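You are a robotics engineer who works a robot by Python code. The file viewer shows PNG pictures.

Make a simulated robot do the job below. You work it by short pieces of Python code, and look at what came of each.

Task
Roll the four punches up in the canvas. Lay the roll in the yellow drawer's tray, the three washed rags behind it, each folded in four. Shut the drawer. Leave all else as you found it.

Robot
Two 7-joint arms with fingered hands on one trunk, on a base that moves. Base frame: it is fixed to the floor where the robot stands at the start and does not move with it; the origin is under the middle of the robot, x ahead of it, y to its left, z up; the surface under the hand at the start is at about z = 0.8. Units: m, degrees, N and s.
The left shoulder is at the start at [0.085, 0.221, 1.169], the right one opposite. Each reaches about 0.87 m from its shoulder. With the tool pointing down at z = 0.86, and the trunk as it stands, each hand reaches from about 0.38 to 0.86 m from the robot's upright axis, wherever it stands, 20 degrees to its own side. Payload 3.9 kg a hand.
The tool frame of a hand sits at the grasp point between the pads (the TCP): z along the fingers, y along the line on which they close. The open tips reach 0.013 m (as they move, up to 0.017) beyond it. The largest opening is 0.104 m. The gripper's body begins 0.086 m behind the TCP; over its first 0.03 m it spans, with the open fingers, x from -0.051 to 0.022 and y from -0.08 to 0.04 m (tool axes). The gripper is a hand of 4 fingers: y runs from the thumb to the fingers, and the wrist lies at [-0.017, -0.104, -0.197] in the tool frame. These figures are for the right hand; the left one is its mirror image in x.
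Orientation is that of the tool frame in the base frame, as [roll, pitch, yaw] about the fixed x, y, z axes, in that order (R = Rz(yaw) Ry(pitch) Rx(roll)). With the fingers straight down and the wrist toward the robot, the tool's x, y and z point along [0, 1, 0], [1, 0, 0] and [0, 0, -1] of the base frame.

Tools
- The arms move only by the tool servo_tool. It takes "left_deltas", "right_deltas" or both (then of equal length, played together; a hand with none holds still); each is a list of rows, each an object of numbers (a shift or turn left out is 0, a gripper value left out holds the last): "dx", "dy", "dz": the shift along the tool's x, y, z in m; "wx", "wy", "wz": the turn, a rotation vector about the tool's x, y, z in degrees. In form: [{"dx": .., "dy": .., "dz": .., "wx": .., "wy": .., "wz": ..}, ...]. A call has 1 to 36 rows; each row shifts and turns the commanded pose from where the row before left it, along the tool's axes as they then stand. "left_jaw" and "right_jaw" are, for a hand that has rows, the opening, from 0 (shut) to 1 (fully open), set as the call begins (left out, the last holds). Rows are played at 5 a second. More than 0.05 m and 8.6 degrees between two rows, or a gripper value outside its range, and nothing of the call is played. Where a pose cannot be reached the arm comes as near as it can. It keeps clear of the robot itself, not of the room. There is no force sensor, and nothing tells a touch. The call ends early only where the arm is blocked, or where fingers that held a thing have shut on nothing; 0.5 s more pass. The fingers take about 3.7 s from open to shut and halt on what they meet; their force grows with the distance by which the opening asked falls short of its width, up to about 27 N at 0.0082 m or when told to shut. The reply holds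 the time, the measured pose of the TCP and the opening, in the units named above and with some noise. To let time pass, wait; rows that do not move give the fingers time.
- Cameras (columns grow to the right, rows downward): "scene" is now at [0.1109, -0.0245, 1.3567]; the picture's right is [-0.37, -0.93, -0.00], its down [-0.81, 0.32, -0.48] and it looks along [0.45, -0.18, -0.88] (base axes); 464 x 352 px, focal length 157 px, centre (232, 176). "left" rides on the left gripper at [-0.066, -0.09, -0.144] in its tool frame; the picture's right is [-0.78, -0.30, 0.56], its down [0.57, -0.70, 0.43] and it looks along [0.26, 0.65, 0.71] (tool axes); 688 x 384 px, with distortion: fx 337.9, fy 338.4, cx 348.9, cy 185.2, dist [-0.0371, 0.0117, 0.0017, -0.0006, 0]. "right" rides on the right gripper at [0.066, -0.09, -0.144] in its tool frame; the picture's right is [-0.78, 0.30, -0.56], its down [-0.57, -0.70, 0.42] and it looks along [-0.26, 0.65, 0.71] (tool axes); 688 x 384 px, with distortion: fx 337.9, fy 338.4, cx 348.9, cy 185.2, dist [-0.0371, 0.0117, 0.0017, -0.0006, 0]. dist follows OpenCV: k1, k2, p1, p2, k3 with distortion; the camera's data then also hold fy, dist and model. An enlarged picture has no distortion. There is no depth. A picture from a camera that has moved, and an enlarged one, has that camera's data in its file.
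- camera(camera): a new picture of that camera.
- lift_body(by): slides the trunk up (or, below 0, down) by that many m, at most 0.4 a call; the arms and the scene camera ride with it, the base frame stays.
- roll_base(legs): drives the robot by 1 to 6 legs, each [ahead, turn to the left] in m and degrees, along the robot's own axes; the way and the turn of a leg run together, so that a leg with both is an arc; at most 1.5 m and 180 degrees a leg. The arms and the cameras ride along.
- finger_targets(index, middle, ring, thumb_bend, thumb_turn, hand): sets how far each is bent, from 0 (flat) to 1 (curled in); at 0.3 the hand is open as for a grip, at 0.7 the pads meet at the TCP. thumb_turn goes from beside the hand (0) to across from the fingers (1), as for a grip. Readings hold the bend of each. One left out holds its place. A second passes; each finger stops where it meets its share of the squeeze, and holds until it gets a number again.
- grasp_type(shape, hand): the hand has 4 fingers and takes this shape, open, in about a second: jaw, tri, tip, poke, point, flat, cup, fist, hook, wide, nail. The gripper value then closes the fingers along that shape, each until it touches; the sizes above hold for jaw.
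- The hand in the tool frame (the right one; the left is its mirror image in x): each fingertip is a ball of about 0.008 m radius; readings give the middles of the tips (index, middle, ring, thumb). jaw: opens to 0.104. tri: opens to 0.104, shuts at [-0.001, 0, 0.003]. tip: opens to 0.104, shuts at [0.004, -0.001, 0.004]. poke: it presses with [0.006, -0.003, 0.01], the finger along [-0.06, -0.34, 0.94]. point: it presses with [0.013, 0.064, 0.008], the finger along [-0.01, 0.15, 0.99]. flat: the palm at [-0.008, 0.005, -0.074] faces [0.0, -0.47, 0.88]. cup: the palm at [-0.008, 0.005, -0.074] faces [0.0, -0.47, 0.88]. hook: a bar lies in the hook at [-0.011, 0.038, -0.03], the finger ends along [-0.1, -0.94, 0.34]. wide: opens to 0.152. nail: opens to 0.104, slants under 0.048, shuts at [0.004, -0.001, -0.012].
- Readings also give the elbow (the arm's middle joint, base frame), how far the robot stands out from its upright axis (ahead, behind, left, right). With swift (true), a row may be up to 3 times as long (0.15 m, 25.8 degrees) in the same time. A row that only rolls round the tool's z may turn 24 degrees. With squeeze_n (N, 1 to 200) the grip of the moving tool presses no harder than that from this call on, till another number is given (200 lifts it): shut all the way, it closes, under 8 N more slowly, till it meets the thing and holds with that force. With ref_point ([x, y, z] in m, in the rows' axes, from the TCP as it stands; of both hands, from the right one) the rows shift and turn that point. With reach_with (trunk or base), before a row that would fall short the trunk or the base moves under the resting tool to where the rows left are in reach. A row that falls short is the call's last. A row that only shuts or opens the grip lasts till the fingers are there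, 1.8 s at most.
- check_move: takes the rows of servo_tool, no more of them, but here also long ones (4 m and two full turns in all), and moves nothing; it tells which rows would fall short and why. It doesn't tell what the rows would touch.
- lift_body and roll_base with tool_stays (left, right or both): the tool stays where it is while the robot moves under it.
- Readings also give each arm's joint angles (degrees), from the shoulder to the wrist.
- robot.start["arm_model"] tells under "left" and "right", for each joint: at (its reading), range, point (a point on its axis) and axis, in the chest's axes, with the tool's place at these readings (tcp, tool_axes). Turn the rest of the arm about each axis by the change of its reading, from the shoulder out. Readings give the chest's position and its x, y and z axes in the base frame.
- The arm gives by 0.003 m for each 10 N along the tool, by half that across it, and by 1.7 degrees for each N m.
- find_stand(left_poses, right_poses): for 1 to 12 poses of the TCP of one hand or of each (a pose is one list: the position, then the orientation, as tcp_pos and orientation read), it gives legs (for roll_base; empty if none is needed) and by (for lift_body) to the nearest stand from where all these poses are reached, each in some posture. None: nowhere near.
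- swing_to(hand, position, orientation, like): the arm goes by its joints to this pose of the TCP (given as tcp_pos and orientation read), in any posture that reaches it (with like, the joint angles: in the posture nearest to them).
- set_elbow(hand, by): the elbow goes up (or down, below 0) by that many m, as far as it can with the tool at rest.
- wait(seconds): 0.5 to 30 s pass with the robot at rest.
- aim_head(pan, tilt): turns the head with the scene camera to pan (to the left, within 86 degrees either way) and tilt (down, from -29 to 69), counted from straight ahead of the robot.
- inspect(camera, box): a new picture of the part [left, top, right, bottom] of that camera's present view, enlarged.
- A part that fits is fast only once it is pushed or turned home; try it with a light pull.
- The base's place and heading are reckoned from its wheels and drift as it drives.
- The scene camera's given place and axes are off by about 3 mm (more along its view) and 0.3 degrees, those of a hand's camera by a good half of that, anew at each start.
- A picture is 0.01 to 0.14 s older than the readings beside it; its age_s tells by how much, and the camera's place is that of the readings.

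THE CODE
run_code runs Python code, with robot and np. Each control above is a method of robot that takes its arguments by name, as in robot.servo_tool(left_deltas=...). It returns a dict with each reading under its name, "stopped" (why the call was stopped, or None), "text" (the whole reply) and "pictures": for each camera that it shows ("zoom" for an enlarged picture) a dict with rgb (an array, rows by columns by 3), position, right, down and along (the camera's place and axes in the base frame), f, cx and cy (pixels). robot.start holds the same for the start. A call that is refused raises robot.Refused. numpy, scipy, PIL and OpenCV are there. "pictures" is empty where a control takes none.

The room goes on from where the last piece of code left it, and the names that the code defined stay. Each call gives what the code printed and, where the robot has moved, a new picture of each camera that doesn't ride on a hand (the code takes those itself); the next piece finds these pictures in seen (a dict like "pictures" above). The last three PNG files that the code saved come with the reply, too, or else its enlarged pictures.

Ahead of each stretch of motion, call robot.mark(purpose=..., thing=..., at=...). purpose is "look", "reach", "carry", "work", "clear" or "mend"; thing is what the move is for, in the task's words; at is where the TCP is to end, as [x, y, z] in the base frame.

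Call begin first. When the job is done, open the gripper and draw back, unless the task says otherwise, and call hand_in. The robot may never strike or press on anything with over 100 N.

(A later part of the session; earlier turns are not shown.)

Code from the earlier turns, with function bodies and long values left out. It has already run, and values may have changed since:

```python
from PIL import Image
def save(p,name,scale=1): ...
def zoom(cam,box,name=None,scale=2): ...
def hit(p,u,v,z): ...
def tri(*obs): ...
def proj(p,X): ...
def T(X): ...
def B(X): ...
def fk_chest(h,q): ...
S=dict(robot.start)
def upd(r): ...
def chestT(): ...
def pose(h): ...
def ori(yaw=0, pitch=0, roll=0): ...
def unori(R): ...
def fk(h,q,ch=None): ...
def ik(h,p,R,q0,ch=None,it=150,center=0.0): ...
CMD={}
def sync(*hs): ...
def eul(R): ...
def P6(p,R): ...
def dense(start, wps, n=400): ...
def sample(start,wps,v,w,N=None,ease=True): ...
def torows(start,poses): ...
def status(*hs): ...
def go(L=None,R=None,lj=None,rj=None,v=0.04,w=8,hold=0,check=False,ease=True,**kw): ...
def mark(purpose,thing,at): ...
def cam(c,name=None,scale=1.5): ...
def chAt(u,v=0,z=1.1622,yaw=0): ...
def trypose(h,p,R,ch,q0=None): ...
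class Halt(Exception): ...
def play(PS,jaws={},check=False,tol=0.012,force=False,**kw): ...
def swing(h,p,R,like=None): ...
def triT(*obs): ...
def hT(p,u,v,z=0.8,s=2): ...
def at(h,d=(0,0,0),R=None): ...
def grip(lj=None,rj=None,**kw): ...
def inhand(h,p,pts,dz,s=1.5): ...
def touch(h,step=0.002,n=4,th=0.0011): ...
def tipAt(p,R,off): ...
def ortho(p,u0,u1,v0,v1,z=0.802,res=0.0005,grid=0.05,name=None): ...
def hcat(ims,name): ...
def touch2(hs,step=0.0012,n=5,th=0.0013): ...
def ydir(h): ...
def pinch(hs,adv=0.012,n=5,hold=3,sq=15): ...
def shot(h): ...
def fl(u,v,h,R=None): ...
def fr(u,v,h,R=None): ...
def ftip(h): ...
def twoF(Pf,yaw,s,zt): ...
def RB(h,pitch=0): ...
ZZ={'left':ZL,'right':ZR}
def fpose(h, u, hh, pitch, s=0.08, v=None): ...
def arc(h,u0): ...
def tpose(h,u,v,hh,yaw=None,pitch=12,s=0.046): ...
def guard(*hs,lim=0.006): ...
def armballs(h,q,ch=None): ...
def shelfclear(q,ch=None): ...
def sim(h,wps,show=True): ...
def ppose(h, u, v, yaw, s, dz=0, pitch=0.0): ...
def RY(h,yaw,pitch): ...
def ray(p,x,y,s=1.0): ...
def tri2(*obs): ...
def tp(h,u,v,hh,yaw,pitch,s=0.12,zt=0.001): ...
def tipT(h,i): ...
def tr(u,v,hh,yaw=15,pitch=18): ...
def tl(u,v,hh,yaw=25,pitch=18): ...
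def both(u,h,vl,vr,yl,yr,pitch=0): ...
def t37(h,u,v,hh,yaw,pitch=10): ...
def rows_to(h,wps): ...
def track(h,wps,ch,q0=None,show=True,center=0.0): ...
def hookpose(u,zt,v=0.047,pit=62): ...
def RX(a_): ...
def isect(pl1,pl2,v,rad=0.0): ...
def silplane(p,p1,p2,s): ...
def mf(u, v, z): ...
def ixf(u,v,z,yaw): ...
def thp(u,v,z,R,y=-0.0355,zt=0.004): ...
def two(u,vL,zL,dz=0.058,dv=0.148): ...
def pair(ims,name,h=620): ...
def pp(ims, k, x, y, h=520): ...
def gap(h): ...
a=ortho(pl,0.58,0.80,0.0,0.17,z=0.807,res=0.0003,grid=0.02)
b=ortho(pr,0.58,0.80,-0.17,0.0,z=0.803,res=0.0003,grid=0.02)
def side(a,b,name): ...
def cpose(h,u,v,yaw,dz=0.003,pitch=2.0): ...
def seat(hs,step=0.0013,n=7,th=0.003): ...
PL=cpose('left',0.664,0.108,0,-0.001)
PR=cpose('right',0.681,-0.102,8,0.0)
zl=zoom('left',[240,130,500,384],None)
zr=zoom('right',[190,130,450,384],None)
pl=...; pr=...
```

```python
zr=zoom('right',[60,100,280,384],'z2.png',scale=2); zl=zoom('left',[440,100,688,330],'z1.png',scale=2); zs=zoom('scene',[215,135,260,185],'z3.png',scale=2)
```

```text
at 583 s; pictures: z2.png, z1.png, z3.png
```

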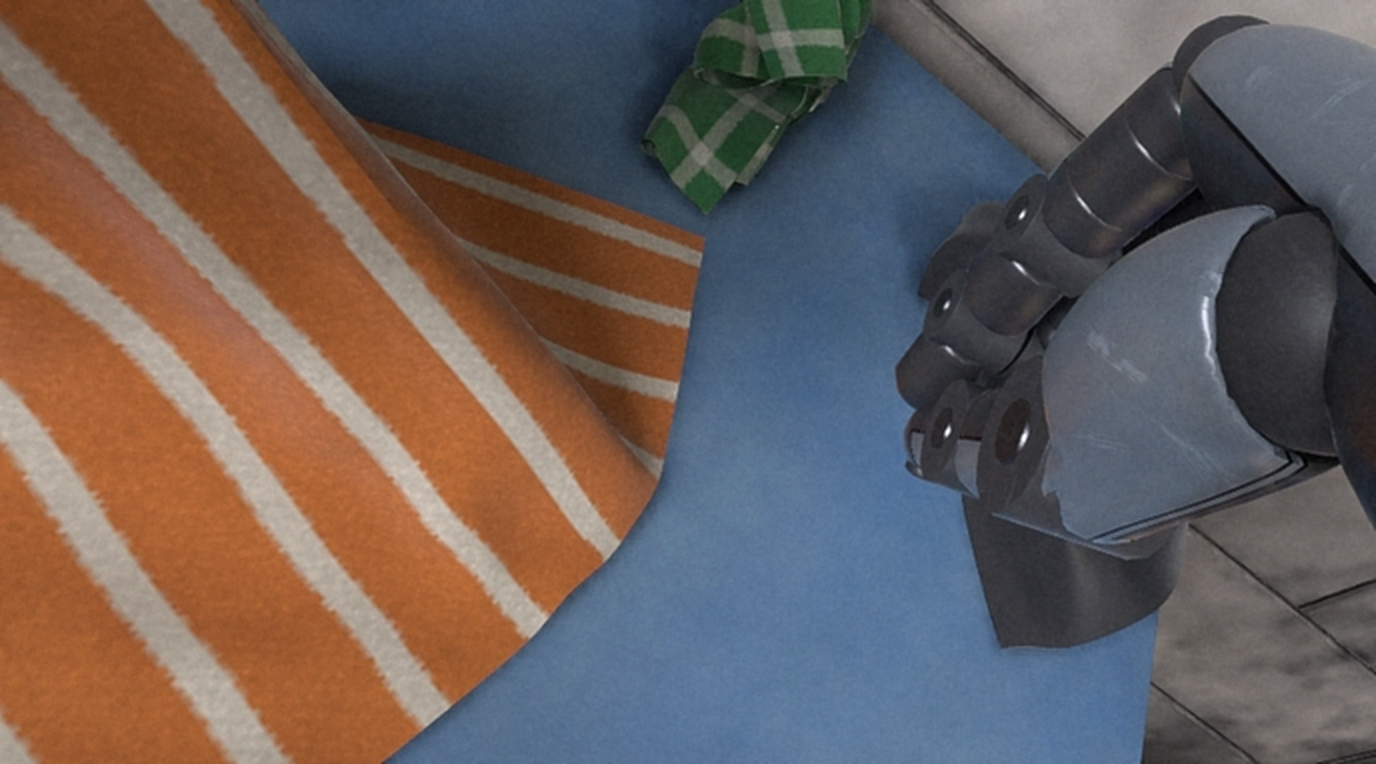

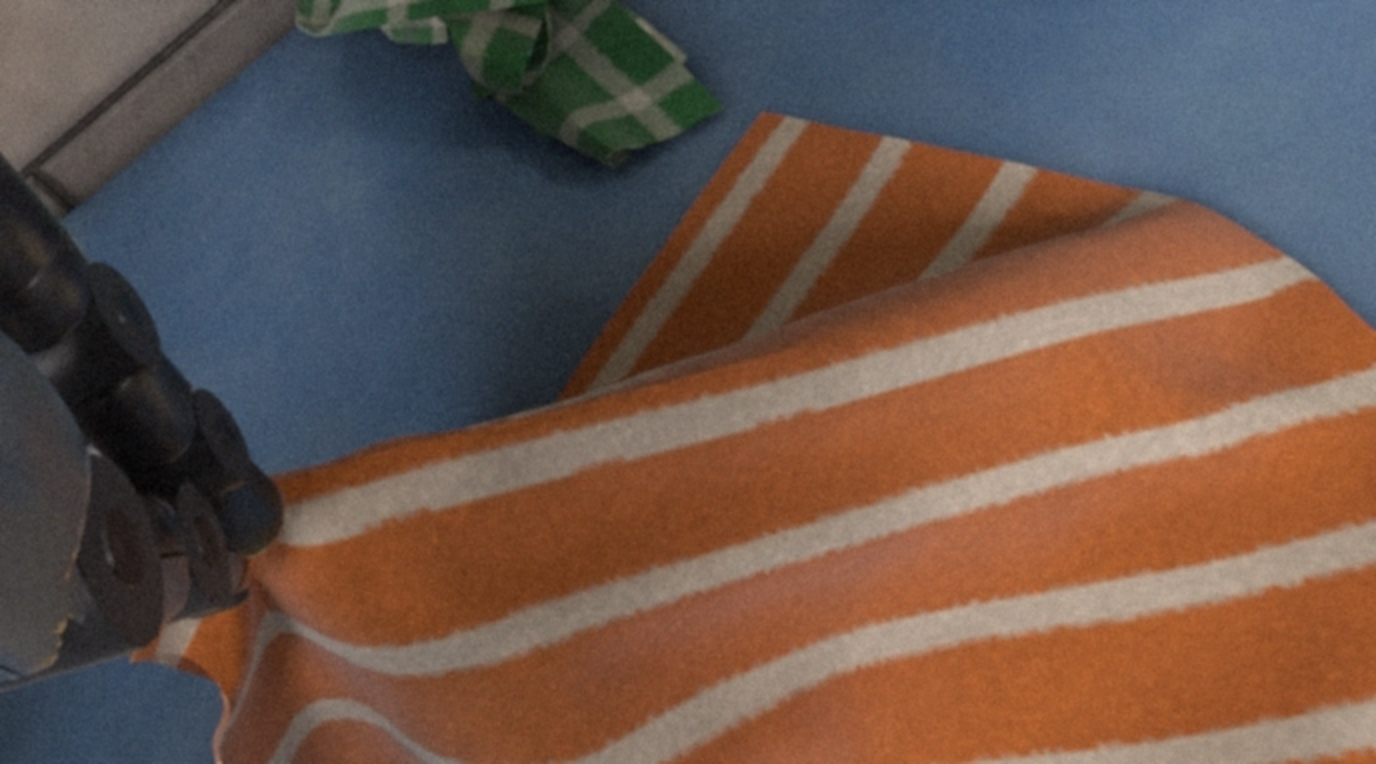

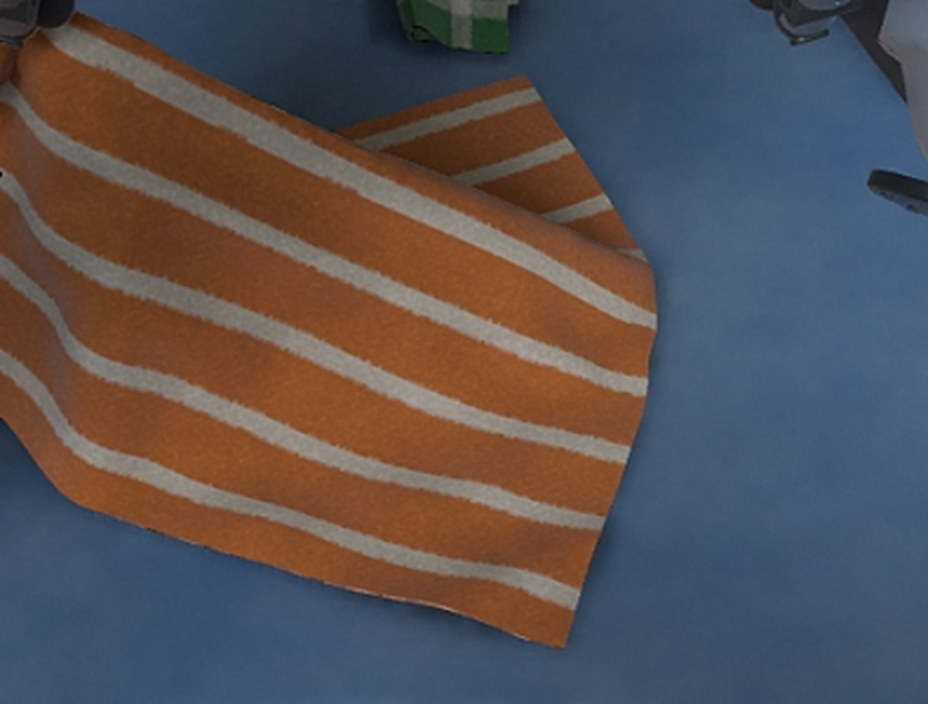

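```python
print('s3',tri2((zr,435,715,2),(zs,627,452,2)))
print('s4',tri2((zr,538,624,2),(zs,647,386,2)))
print('s5',tri2((zr,612,550,2),(zl,1298,266,2),(zs,655,322,2)), tri2((zr,612,550,2),(zl,1298,266,2)))
print('s6',tri2((zr,662,466,2),(zl,1160,196,2)))
print('s7',tri2((zr,678,392,2),(zl,1020,166,2)))
for n,xy in [('s4',(538,624)),('s5',(612,550)),('s6',(662,466)),('s4in',(470,555)),('s5in',(545,470)),('s7in',(600,372))]: print(n,np.round(hT(zr,*xy,0.805,2),4),np.round(hT(zr,*xy,0.815,2),4))
```

```text
s3 (array([ 0.6441, -0.0667,  0.7951]), np.float64(2.0))
s4 (array([ 0.6762, -0.0752,  0.7896]), np.float64(2.3))
s5 (array([ 0.7015, -0.0802,  0.7955]), np.float64(2.7)) (array([ 0.6964, -0.0762,  0.8089]), np.float64(0.1))
s6 (array([ 0.7256, -0.0739,  0.81  ]), np.float64(0.4))
s7 (array([ 0.7533, -0.0642,  0.8069]), np.float64(0.1))
s4 [ 0.6708 -0.0718  0.805 ] [ 0.6672 -0.0709  0.815 ]
s5 [ 0.6981 -0.0769  0.805 ] [ 0.6935 -0.0758  0.815 ]
s6 [ 0.7289 -0.0747  0.805 ] [ 0.7232 -0.0737  0.815 ]
s4in [ 0.6761 -0.046   0.805 ] [ 0.6723 -0.0461  0.815 ]
s5in [ 0.7066 -0.0469  0.805 ] [ 0.7017 -0.0469  0.815 ]
s7in [ 0.7434 -0.0403  0.805 ] [ 0.7372 -0.0406  0.815 ]
at 583 s; pictures: none, as the robot has not moved
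```

```python
PR=cpose('right',0.697,-0.050,3,0.001,0.3)
mark('mend','orange rag',PR[0])
WL=[(np.array([0.69,0.137,0.90]),ori(-2,5,0))]
WR=[(np.array([0.696,-0.058,0.87]),ori(4,2,0))]
sim('left',WL)
go(L=WL,R=WR,rj=0.37,v=0.015)
zr=zoom('right',[100,100,460,384],'z2.png',scale=1.6); print(gap('left'),S['right_bend'])
a=ortho(cam('right'),0.62,0.80,-0.12,0.04,z=0.808,res=0.0003,grid=0.02,name='o.png')
```

```text
left min shelf clearance 0.094 max err 0.000 q [ 47.  57. -57. 116.  31. -71.  68.] elb [0.35 0.43 1.06] wr [0.57 0.16 1.09]
(np.float64(10.5), np.float64(12.3)) [0.56, 0.55, 0.55, 0.55, 1.0]
at 586 s; pictures: scene, z2.png, o.png
```

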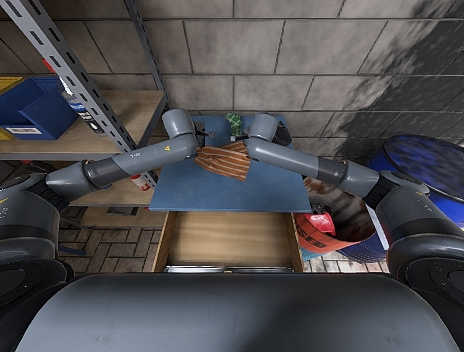

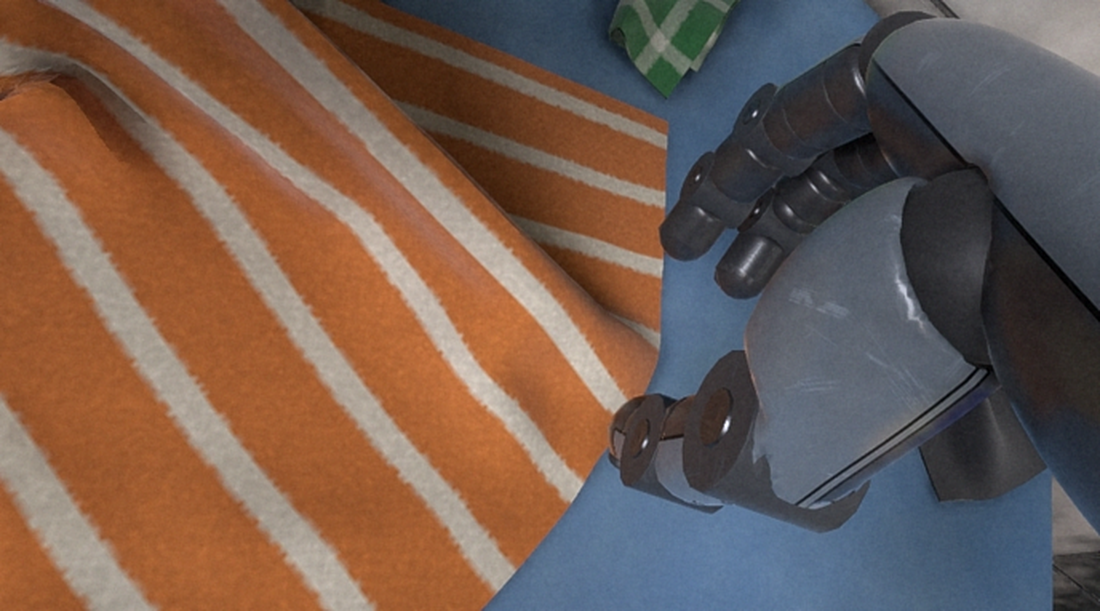

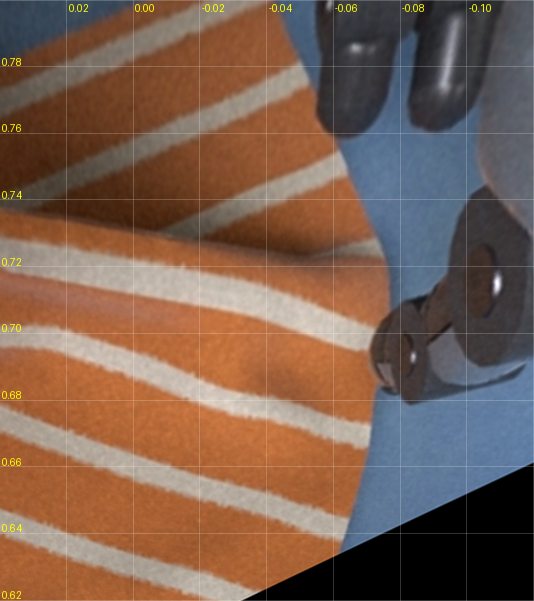

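```python
PR=cpose('right',0.698,-0.049,2,0.001,0.3)
go(R=PR,v=0.02)
seat(['right'],th=0.0028)
z0=zoom('right',[190,130,450,384],None)
pinch(['right'],adv=0.008,n=6,hold=3,sq=20)
print(gap('right'),S['right_bend'])
zr=zoom('right',[190,130,450,384],None); pair([z0,zr],'z2.png',450)
zl=cam('left','z1.png')
```

```text
right z 0.8147 cmd 0.8116 [0.56, 0.55, 0.55, 0.54, 1.0]
(np.float64(17.7), np.float64(17.5)) [0.72, 0.72, 0.72, 0.63, 1.0]
at 590 s; pictures: scene, z2.png, z1.png
```

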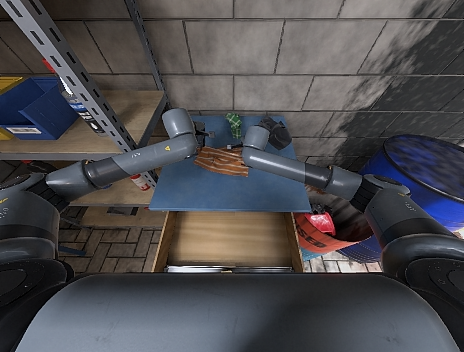

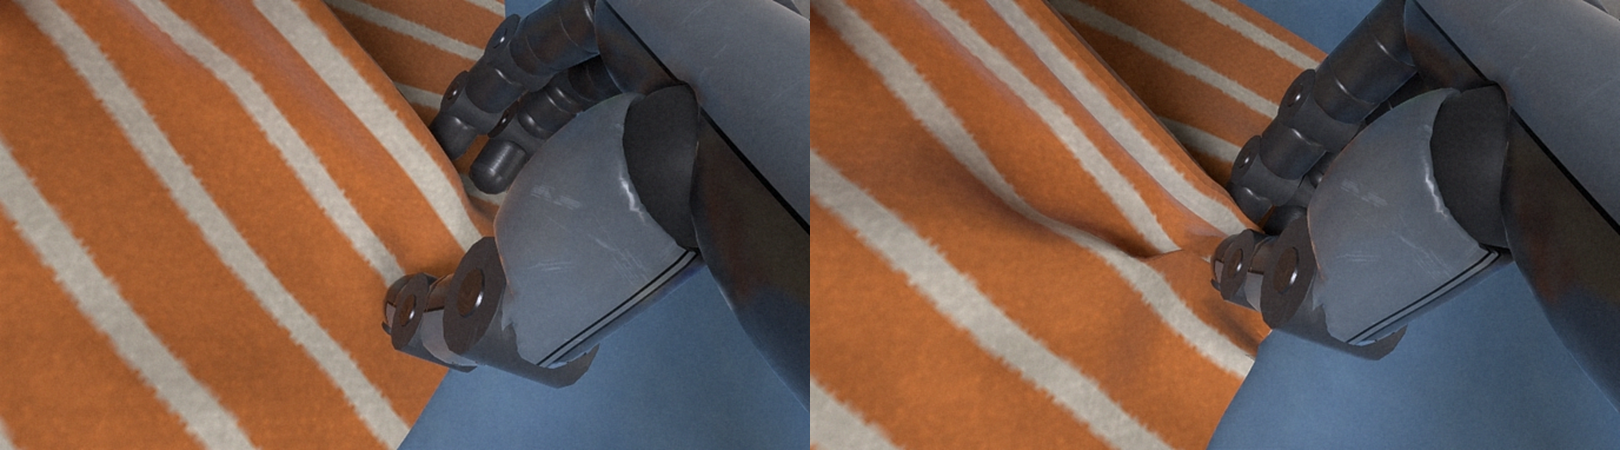

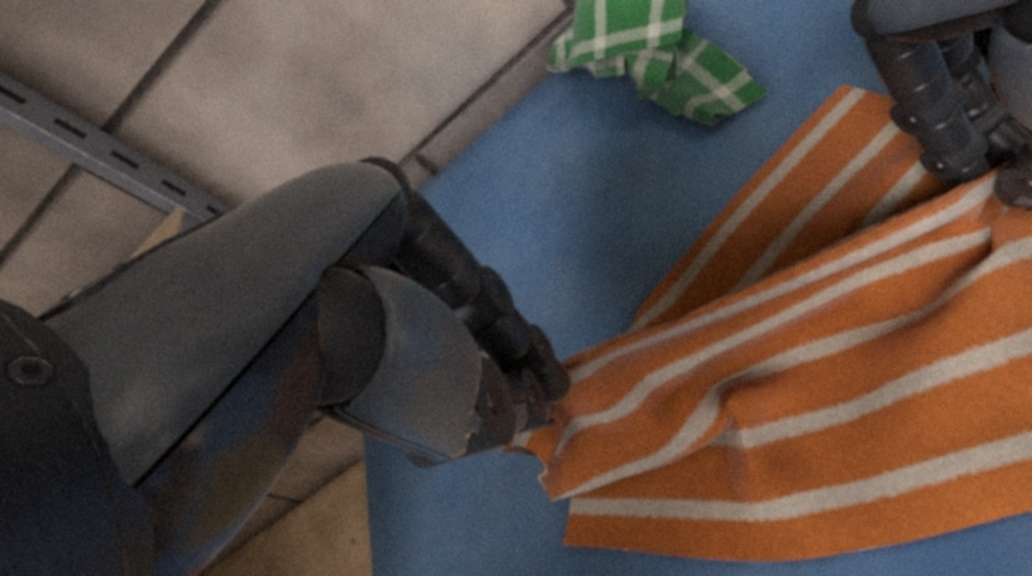

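```python
mark('work','orange rag',(0.70,-0.078,0.96))
WL=[(np.array([0.695,0.130,0.925]),ori(-2,8,0)),(np.array([0.70,0.125,0.962]),ori(-2,10,0))]
WR=[(np.array([0.702,-0.064,0.875]),ori(2,5,0)),(np.array([0.70,-0.078,0.960]),ori(2,10,0))]
go(L=WL,R=WR,v=0.022)
print(gap('left'),gap('right'))
ps=zoom('scene',[170,105,290,195],'z3.png',scale=2)
pl=cam('left',None); pr=cam('right',None); pair([pl,pr],'z2.png',450)
```

```text
(np.float64(10.5), np.float64(12.3)) (np.float64(16.7), np.float64(16.8))
at 593 s; pictures: scene, z3.png, z2.png
```

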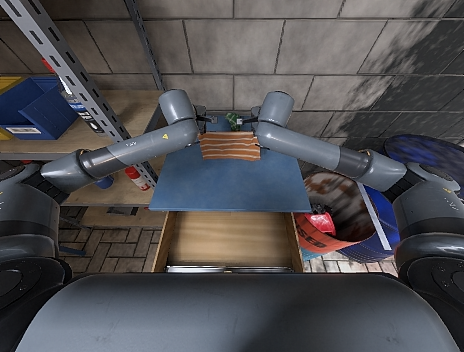

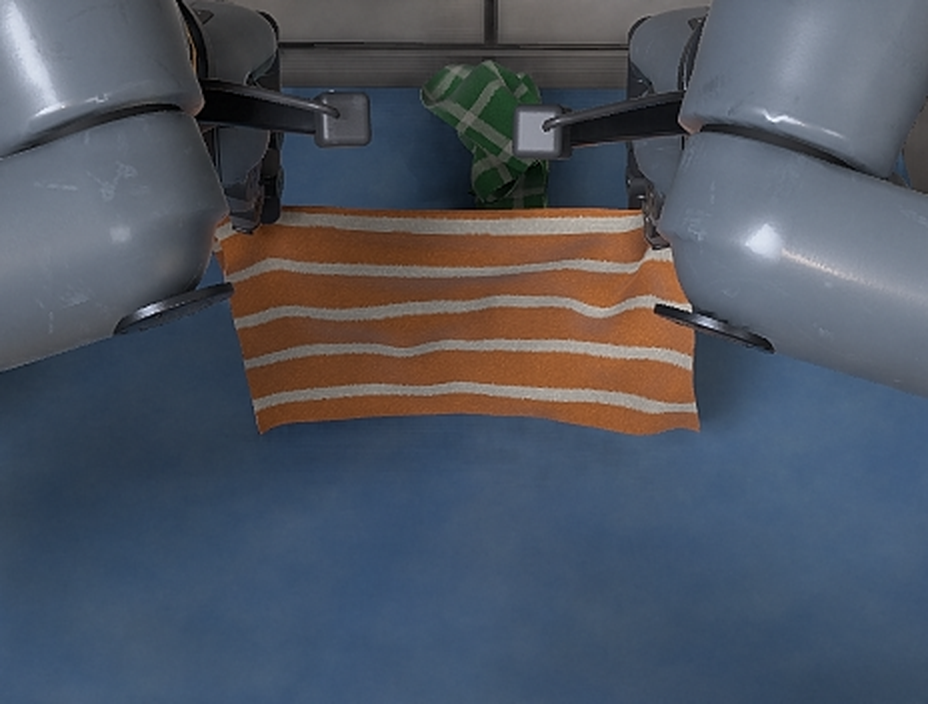

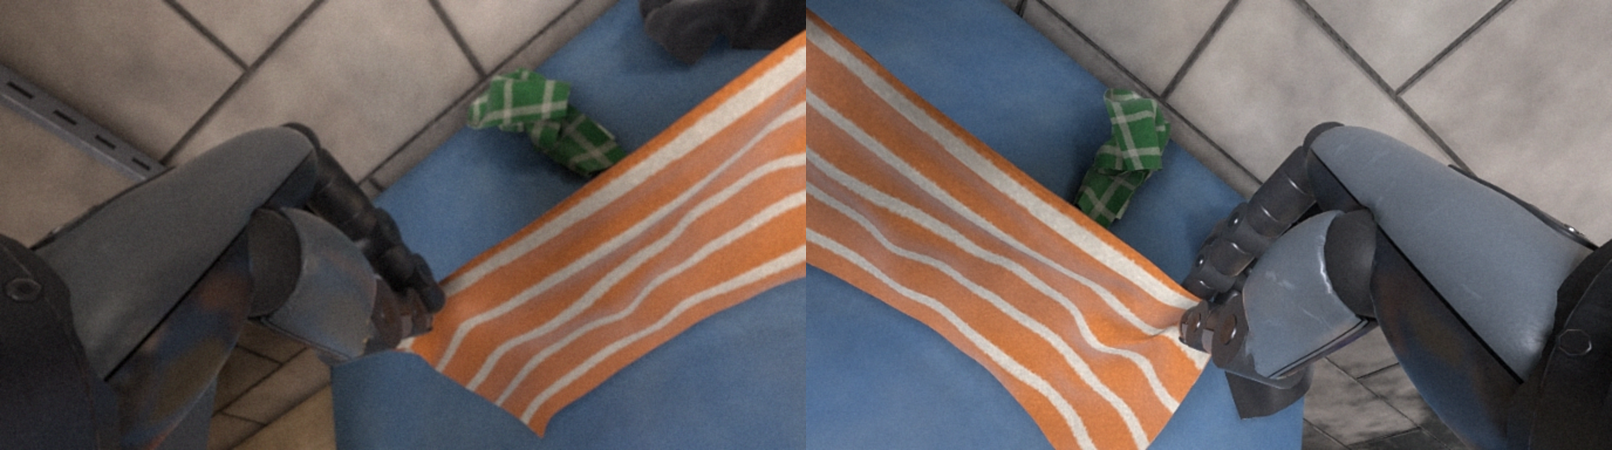

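```python
path=[(0.665,0.937,10,0),(0.61,0.895,8,3),(0.55,0.842,5,8),(0.525,0.826,4,10)]
WL=[(np.array([u,0.125,z+0.002]),ori(-2-y,p,0)) for u,z,p,y in path]
WR=[(np.array([u,-0.078,z-0.001]),ori(2+y,p,0)) for u,z,p,y in path]
sim('left',WL); sim('right',WR)
mark('work','orange rag',WR[-1][0])
go(L=WL,R=WR,v=0.022)
status(); print(gap('left'),gap('right'))
ps=zoom('scene',[170,130,290,220],'z3.png',scale=2)
pl=cam('left',None); pr=cam('right',None); pair([pl,pr],'z2.png',450)
```

```text
left min shelf clearance 0.098 max err 0.000 q [ 27.  68. -64. 140.  10. -66.  75.] elb [0.26 0.48 1.05] wr [0.41 0.17 1.02]
right min shelf clearance 0.000 max err 0.000 q [ 29.  60. -67. 137.   8. -73.  76.] elb [ 0.29 -0.44  1.02] wr [ 0.41 -0.12  1.01]
L p [0.524  0.1251 0.8273] ypr [-12.1   3.6   0.1] err mm [-1.   0.1 -0.7] w 0.0 bend [0.72, 0.7, 0.72, 0.7, 1.0] q [26.8, 68.4, -64.4, 139.6, 10.3, -66.5, 74.6] elb [0.26 0.48 1.05]
R p [ 0.5239 -0.0782  0.8225] ypr [12.2  3.9 -0. ] err mm [-1.1 -0.2 -2.5] w 0.0 bend [0.71, 0.72, 0.72, 0.65, 1.0] q [28.5, 59.7, -67.1, 137.1, 7.2, -73.1, 75.5] elb [ 0.29 -0.44  1.02]
(np.float64(10.5), np.float64(12.6)) (np.float64(16.7), np.float64(16.8))
at 596 s; pictures: scene, z3.png, z2.png
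```

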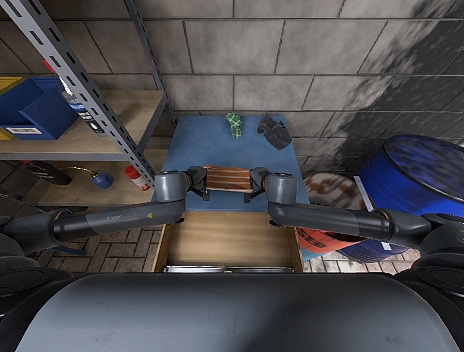

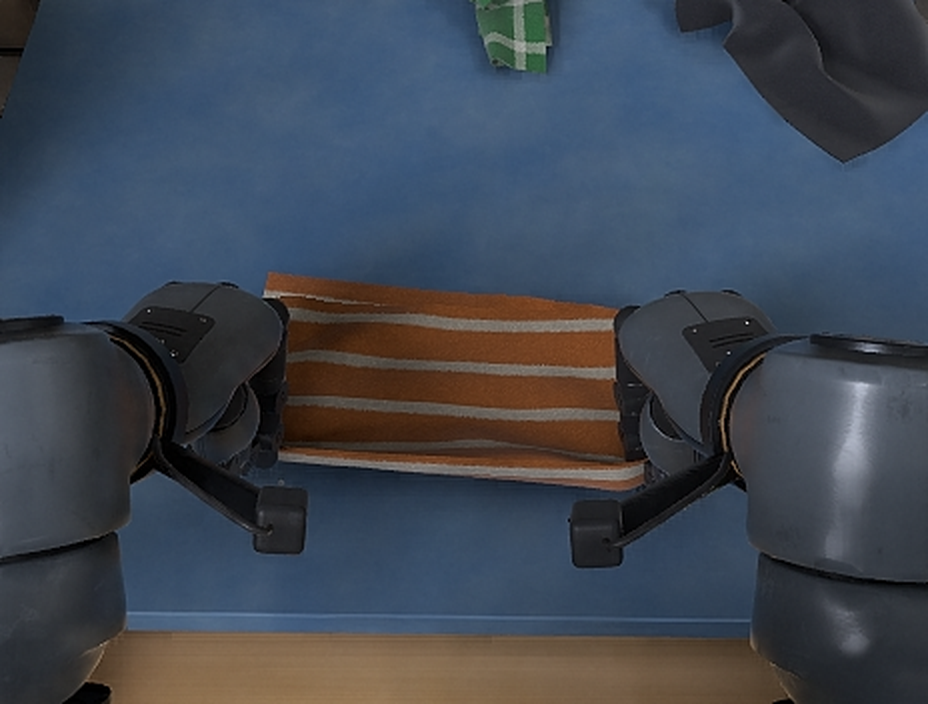

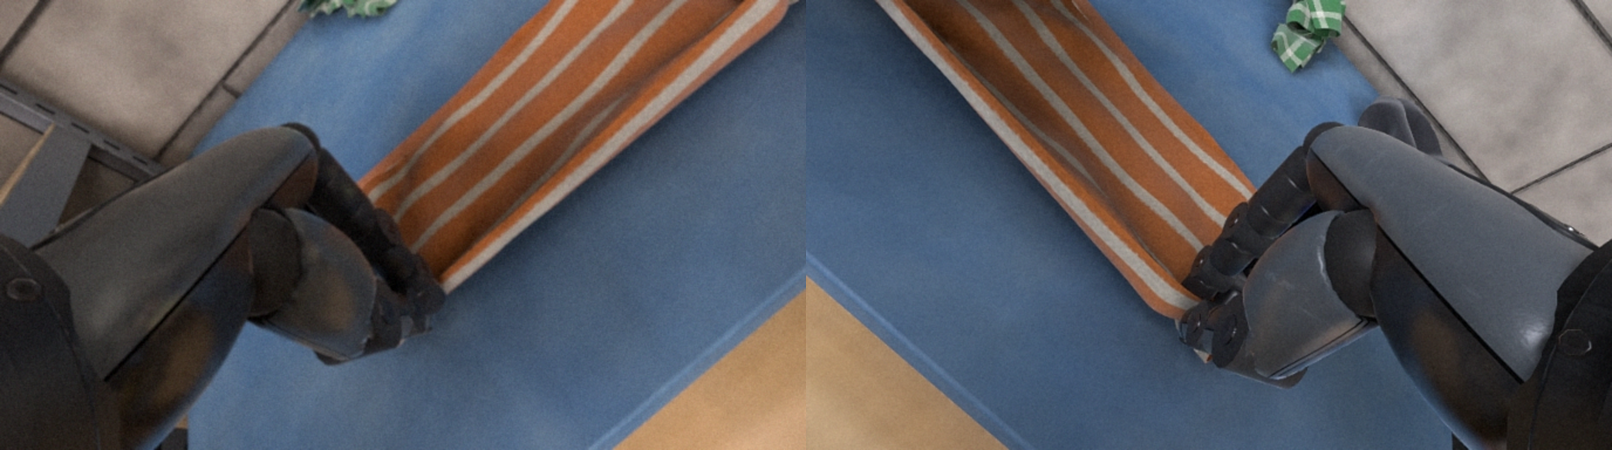

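```python
mark('clear','orange rag',(0.57,-0.15,0.89))
play({h:[at(h,np.array([-0.002,0,0.0005])*(i+1)) for i in range(5)] for h in('left','right')},{'left':0.3,'right':0.3})
WL=[at('left',(0,0.003,0.035)),(np.array([0.56,0.19,0.89]),ori(-55,3,0))]
WR=[at('right',(0,-0.003,0.035)),(np.array([0.57,-0.14,0.89]),ori(60,3,0))]
sim('left',WL); sim('right',WR)
go(L=WL,R=WR,lj=0.37,rj=0.37,v=0.035)
ps=zoom('scene',[185,145,275,210],None)
ortho(ps,0.46,0.72,-0.16,0.20,z=0.807,res=0.0004,grid=0.02,name='o.png')
pl=cam('left',None); pr=cam('right',None); pair([pl,pr],'z2.png',450)
```

```text
left min shelf clearance 0.022 max err 0.039 q [ 34.  89. -46. 133.  83. -38.  -3.] elb [0.24 0.51 1.16] wr [0.51 0.29 1.08]
right min shelf clearance 0.000 max err 0.026 q [ 38.  82. -49. 132.  80. -43.  -2.] elb [ 0.27 -0.49  1.13] wr [ 0.53 -0.25  1.08]
at 600 s; pictures: scene, o.png, z2.png
```

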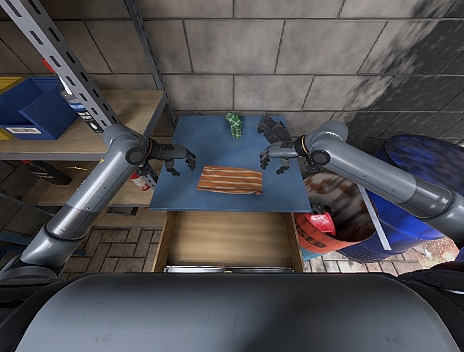

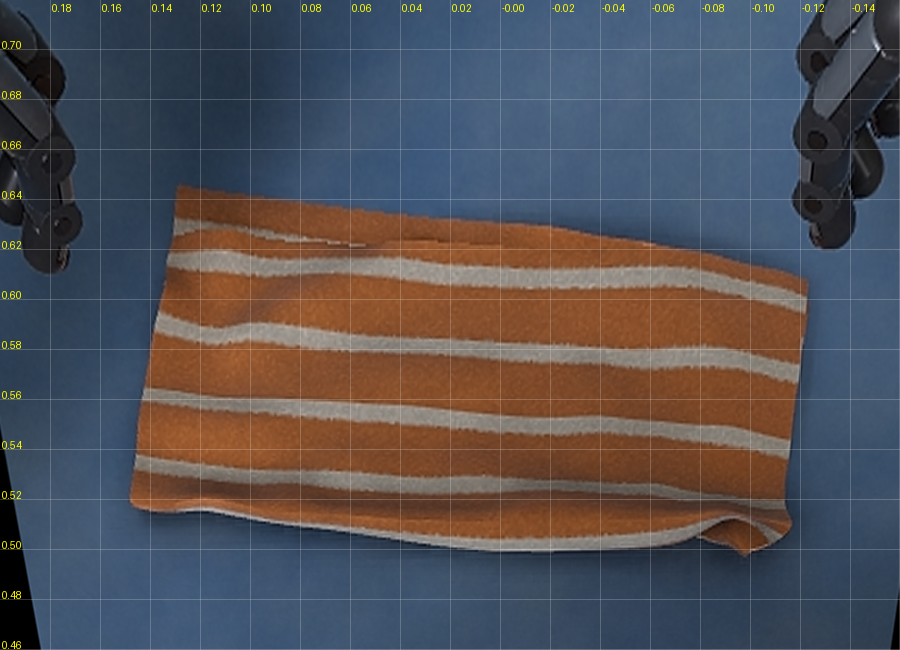

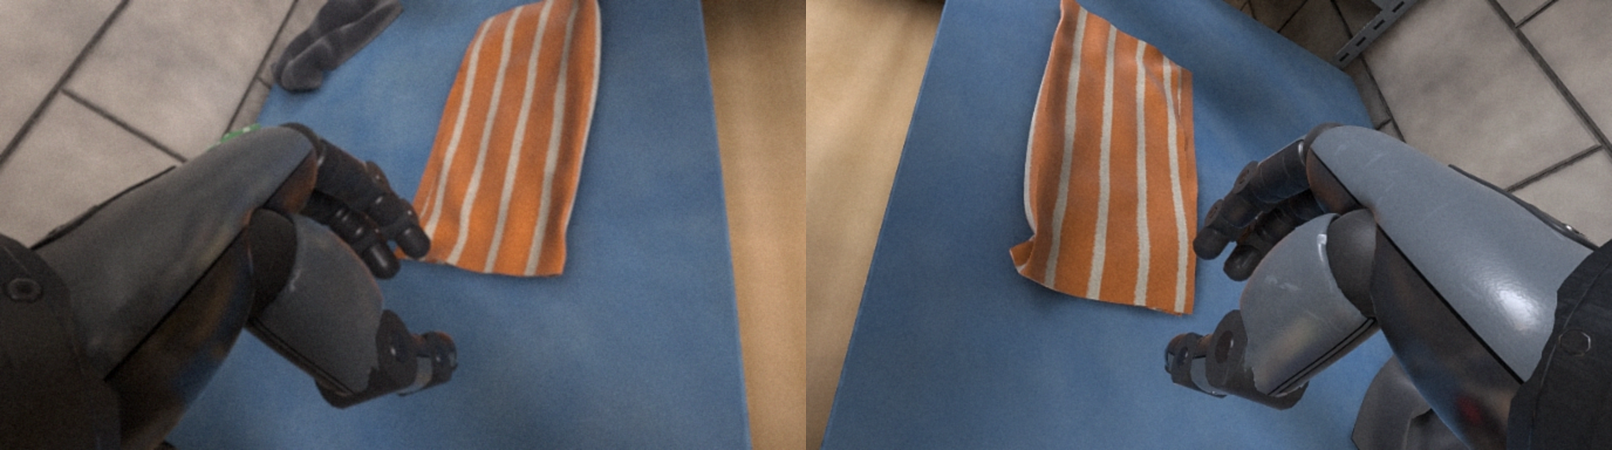

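```python
zr=zoom('right',[150,130,350,290],None); zl=zoom('left',[340,100,540,260],None); pair([zl,zr],'z2.png',450)
print(tri2((pr,1022-806,230,450/384),(ps,0,0,1)) if False else '')
s_=450/384
print('lip right',hT(pr,1011-806,250,0.82,s_),'lip mid',hT(pr,1026-806,190,0.825,s_),hT(pl,597,100,0.825,s_),hT(pr,1026-806,190,0.815,s_),hT(pl,597,100,0.815,s_))
a=ortho(pl,0.48,0.68,-0.15,0.18,z=0.809,res=0.0005,grid=0.02); b=ortho(pr,0.48,0.68,-0.15,0.18,z=0.806,res=0.0005,grid=0.02); side(a,b,'o.png')
```

```text
lip right [ 0.4988 -0.0954  0.82  ] lip mid [ 0.5027 -0.0605  0.825 ] [0.4998 0.0389 0.825 ] [ 0.5046 -0.054   0.815 ] [0.5023 0.0294 0.815 ]
at 600 s; pictures: z2.png, o.png
```

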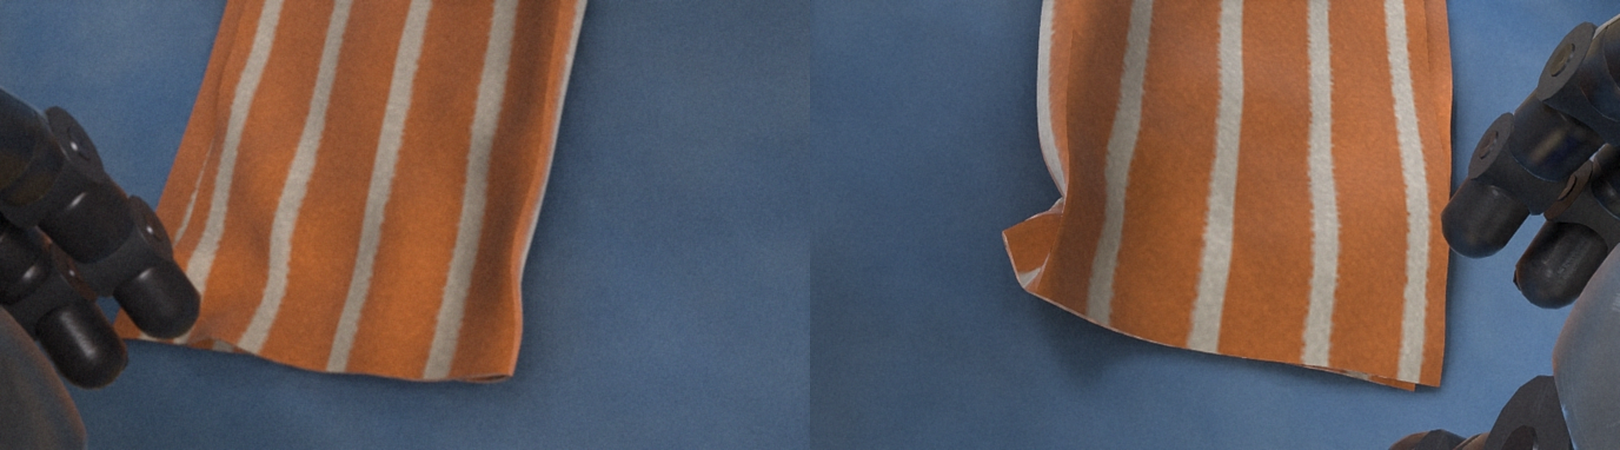

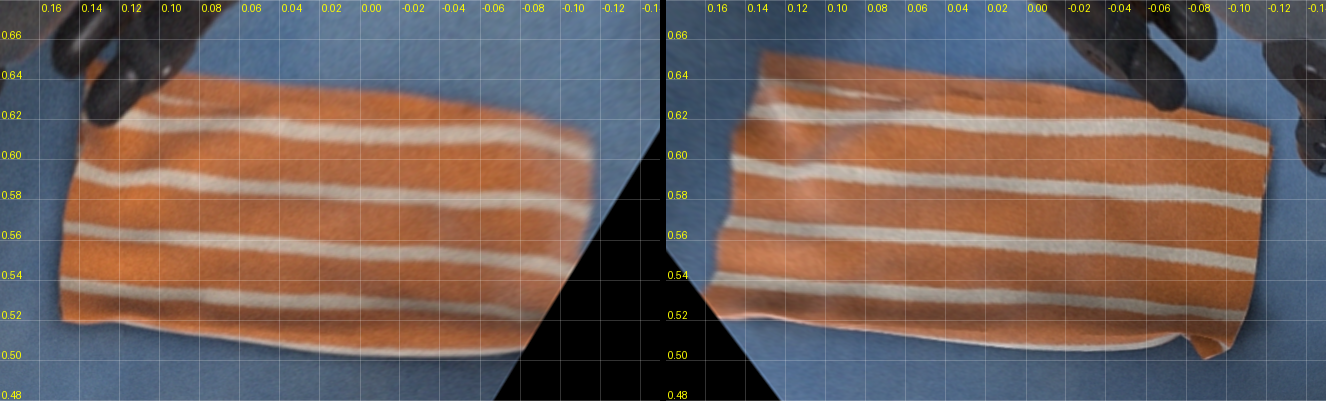

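```python
PR=cpose('right',0.566,0.0165,84,0.002,0.8)
WR=[(np.array([0.568,-0.01,0.86]),ori(80,1,0)),(PR[0]+np.array([0,0,0.02]),PR[1]),PR]
WL=[(np.array([0.62,0.20,0.91]),ori(-25,8,0))]
sim('left',WL); sim('right',WR)
mark('reach','orange rag',PR[0])
go(L=WL,R=WR,v=0.03)
seat(['right'],th=0.003)
status('right')
pr=cam('right',None); pl=cam('left',None); pair([pl,pr],'z2.png',450)
ps=zoom('scene',[185,145,275,210],None)
ortho(ps,0.46,0.72,-0.16,0.20,z=0.807,res=0.0004,grid=0.02,name='o.png')
```

```text
left min shelf clearance 0.023 max err 0.000 q [ 10.  43. -14. 129.  38. -73.  16.] elb [0.23 0.42 0.94] wr [0.51 0.27 1.09]
right min shelf clearance 0.000 max err 0.000 q [ 40.  43. -53. 113.  70. -61. -19.] elb [ 0.36 -0.37  1.  ] wr [ 0.57 -0.09  1.01]
right z 0.8150 cmd 0.8113 [0.55, 0.55, 0.55, 0.56, 1.0]
R p [0.5655 0.017  0.815 ] ypr [84.4  0.3 -0.7] err mm [-0.5  0.5  3.7] w 0.0392 bend [0.55, 0.55, 0.55, 0.56, 1.0] q [40.4, 42.2, -53.4, 112.8, 69.0, -61.3, -19.6] elb [ 0.36 -0.37  1.  ]
at 603 s; pictures: scene, z2.png, o.png
```

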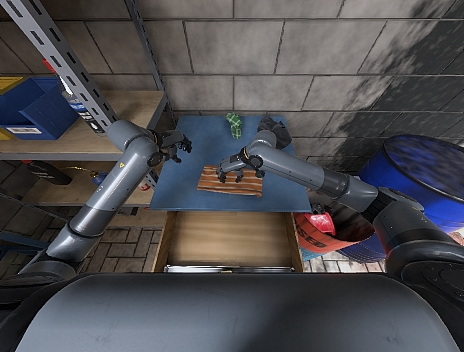

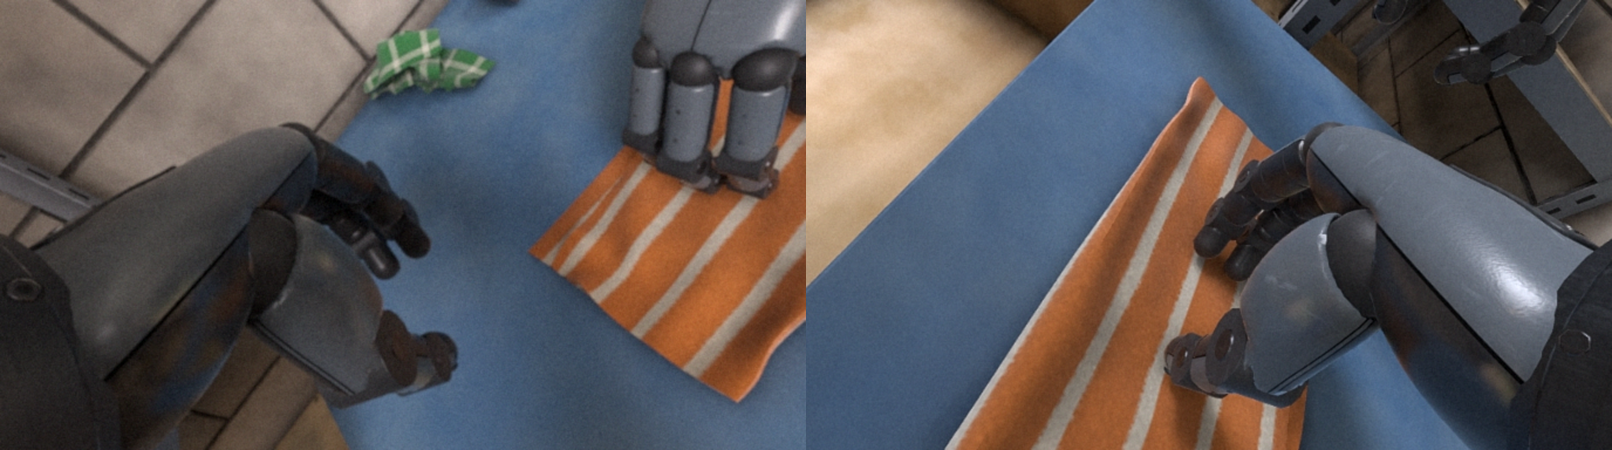

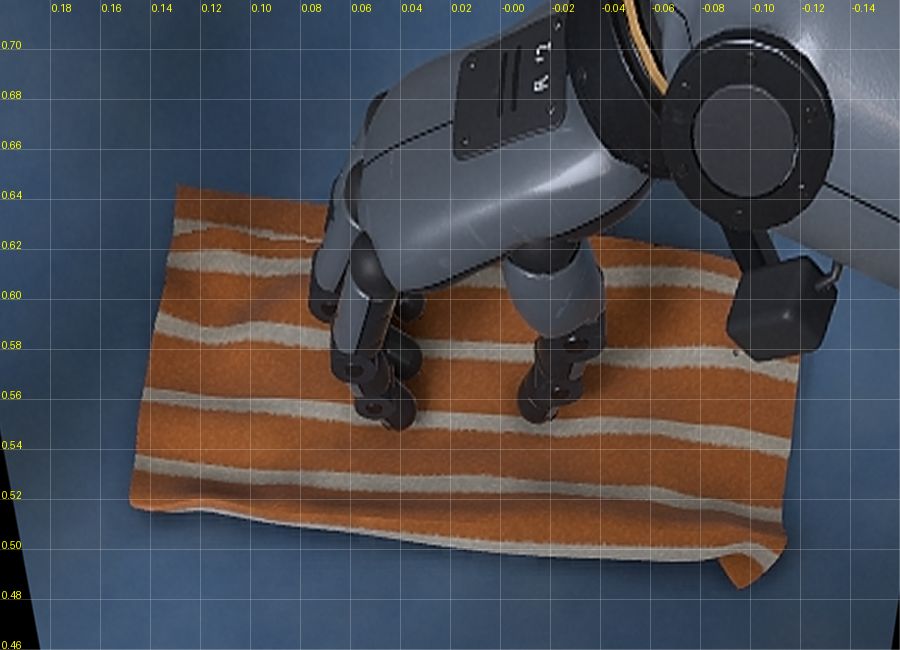

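```python
mark('work','orange rag',(0.566,0.02,0.86))
pinch(['right'],adv=0.006,n=6,hold=3,sq=22)
print(gap('right'),S['right_bend'])
pr=cam('right',None); pl=cam('left',None); pair([pl,pr],'z1.png',450)
ps=zoom('scene',[195,150,265,205],'z3.png',scale=2)
```

```text
(np.float64(17.9), np.float64(21.9)) [0.71, 0.72, 0.72, 0.62, 1.0]
at 606 s; pictures: scene, z1.png, z3.png
```

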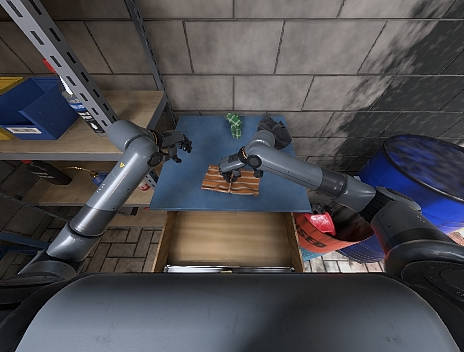

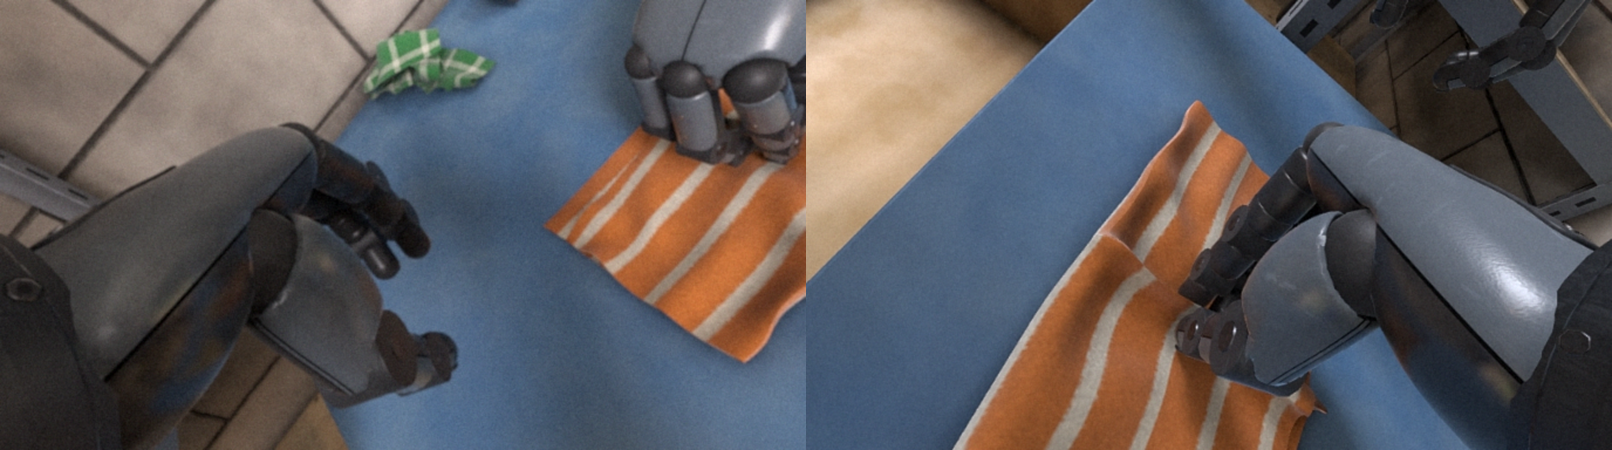

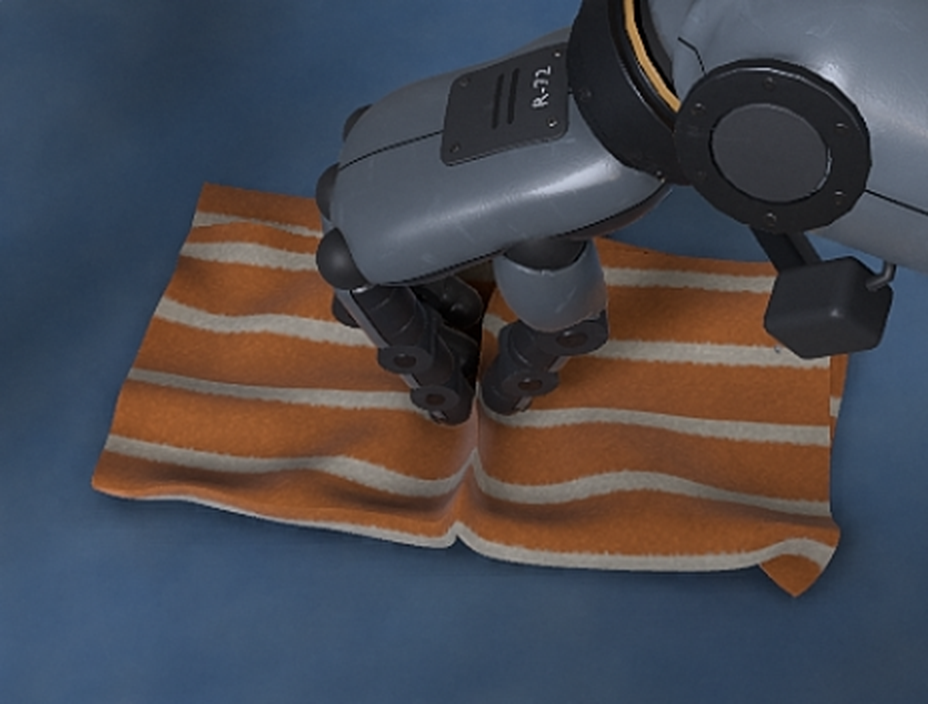

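```python
go(R=at('right',(0,0,0.065)),v=0.02)
print(gap('right'),S['right_bend'])
pr=cam('right',None); pl=cam('left',None); pair([pl,pr],'z1.png',450)
ps=zoom('scene',[195,140,265,205],'z3.png',scale=2)
```

```text
(np.float64(17.9), np.float64(19.1)) [0.71, 0.72, 0.72, 0.63, 1.0]
at 608 s; pictures: scene, z1.png, z3.png
```

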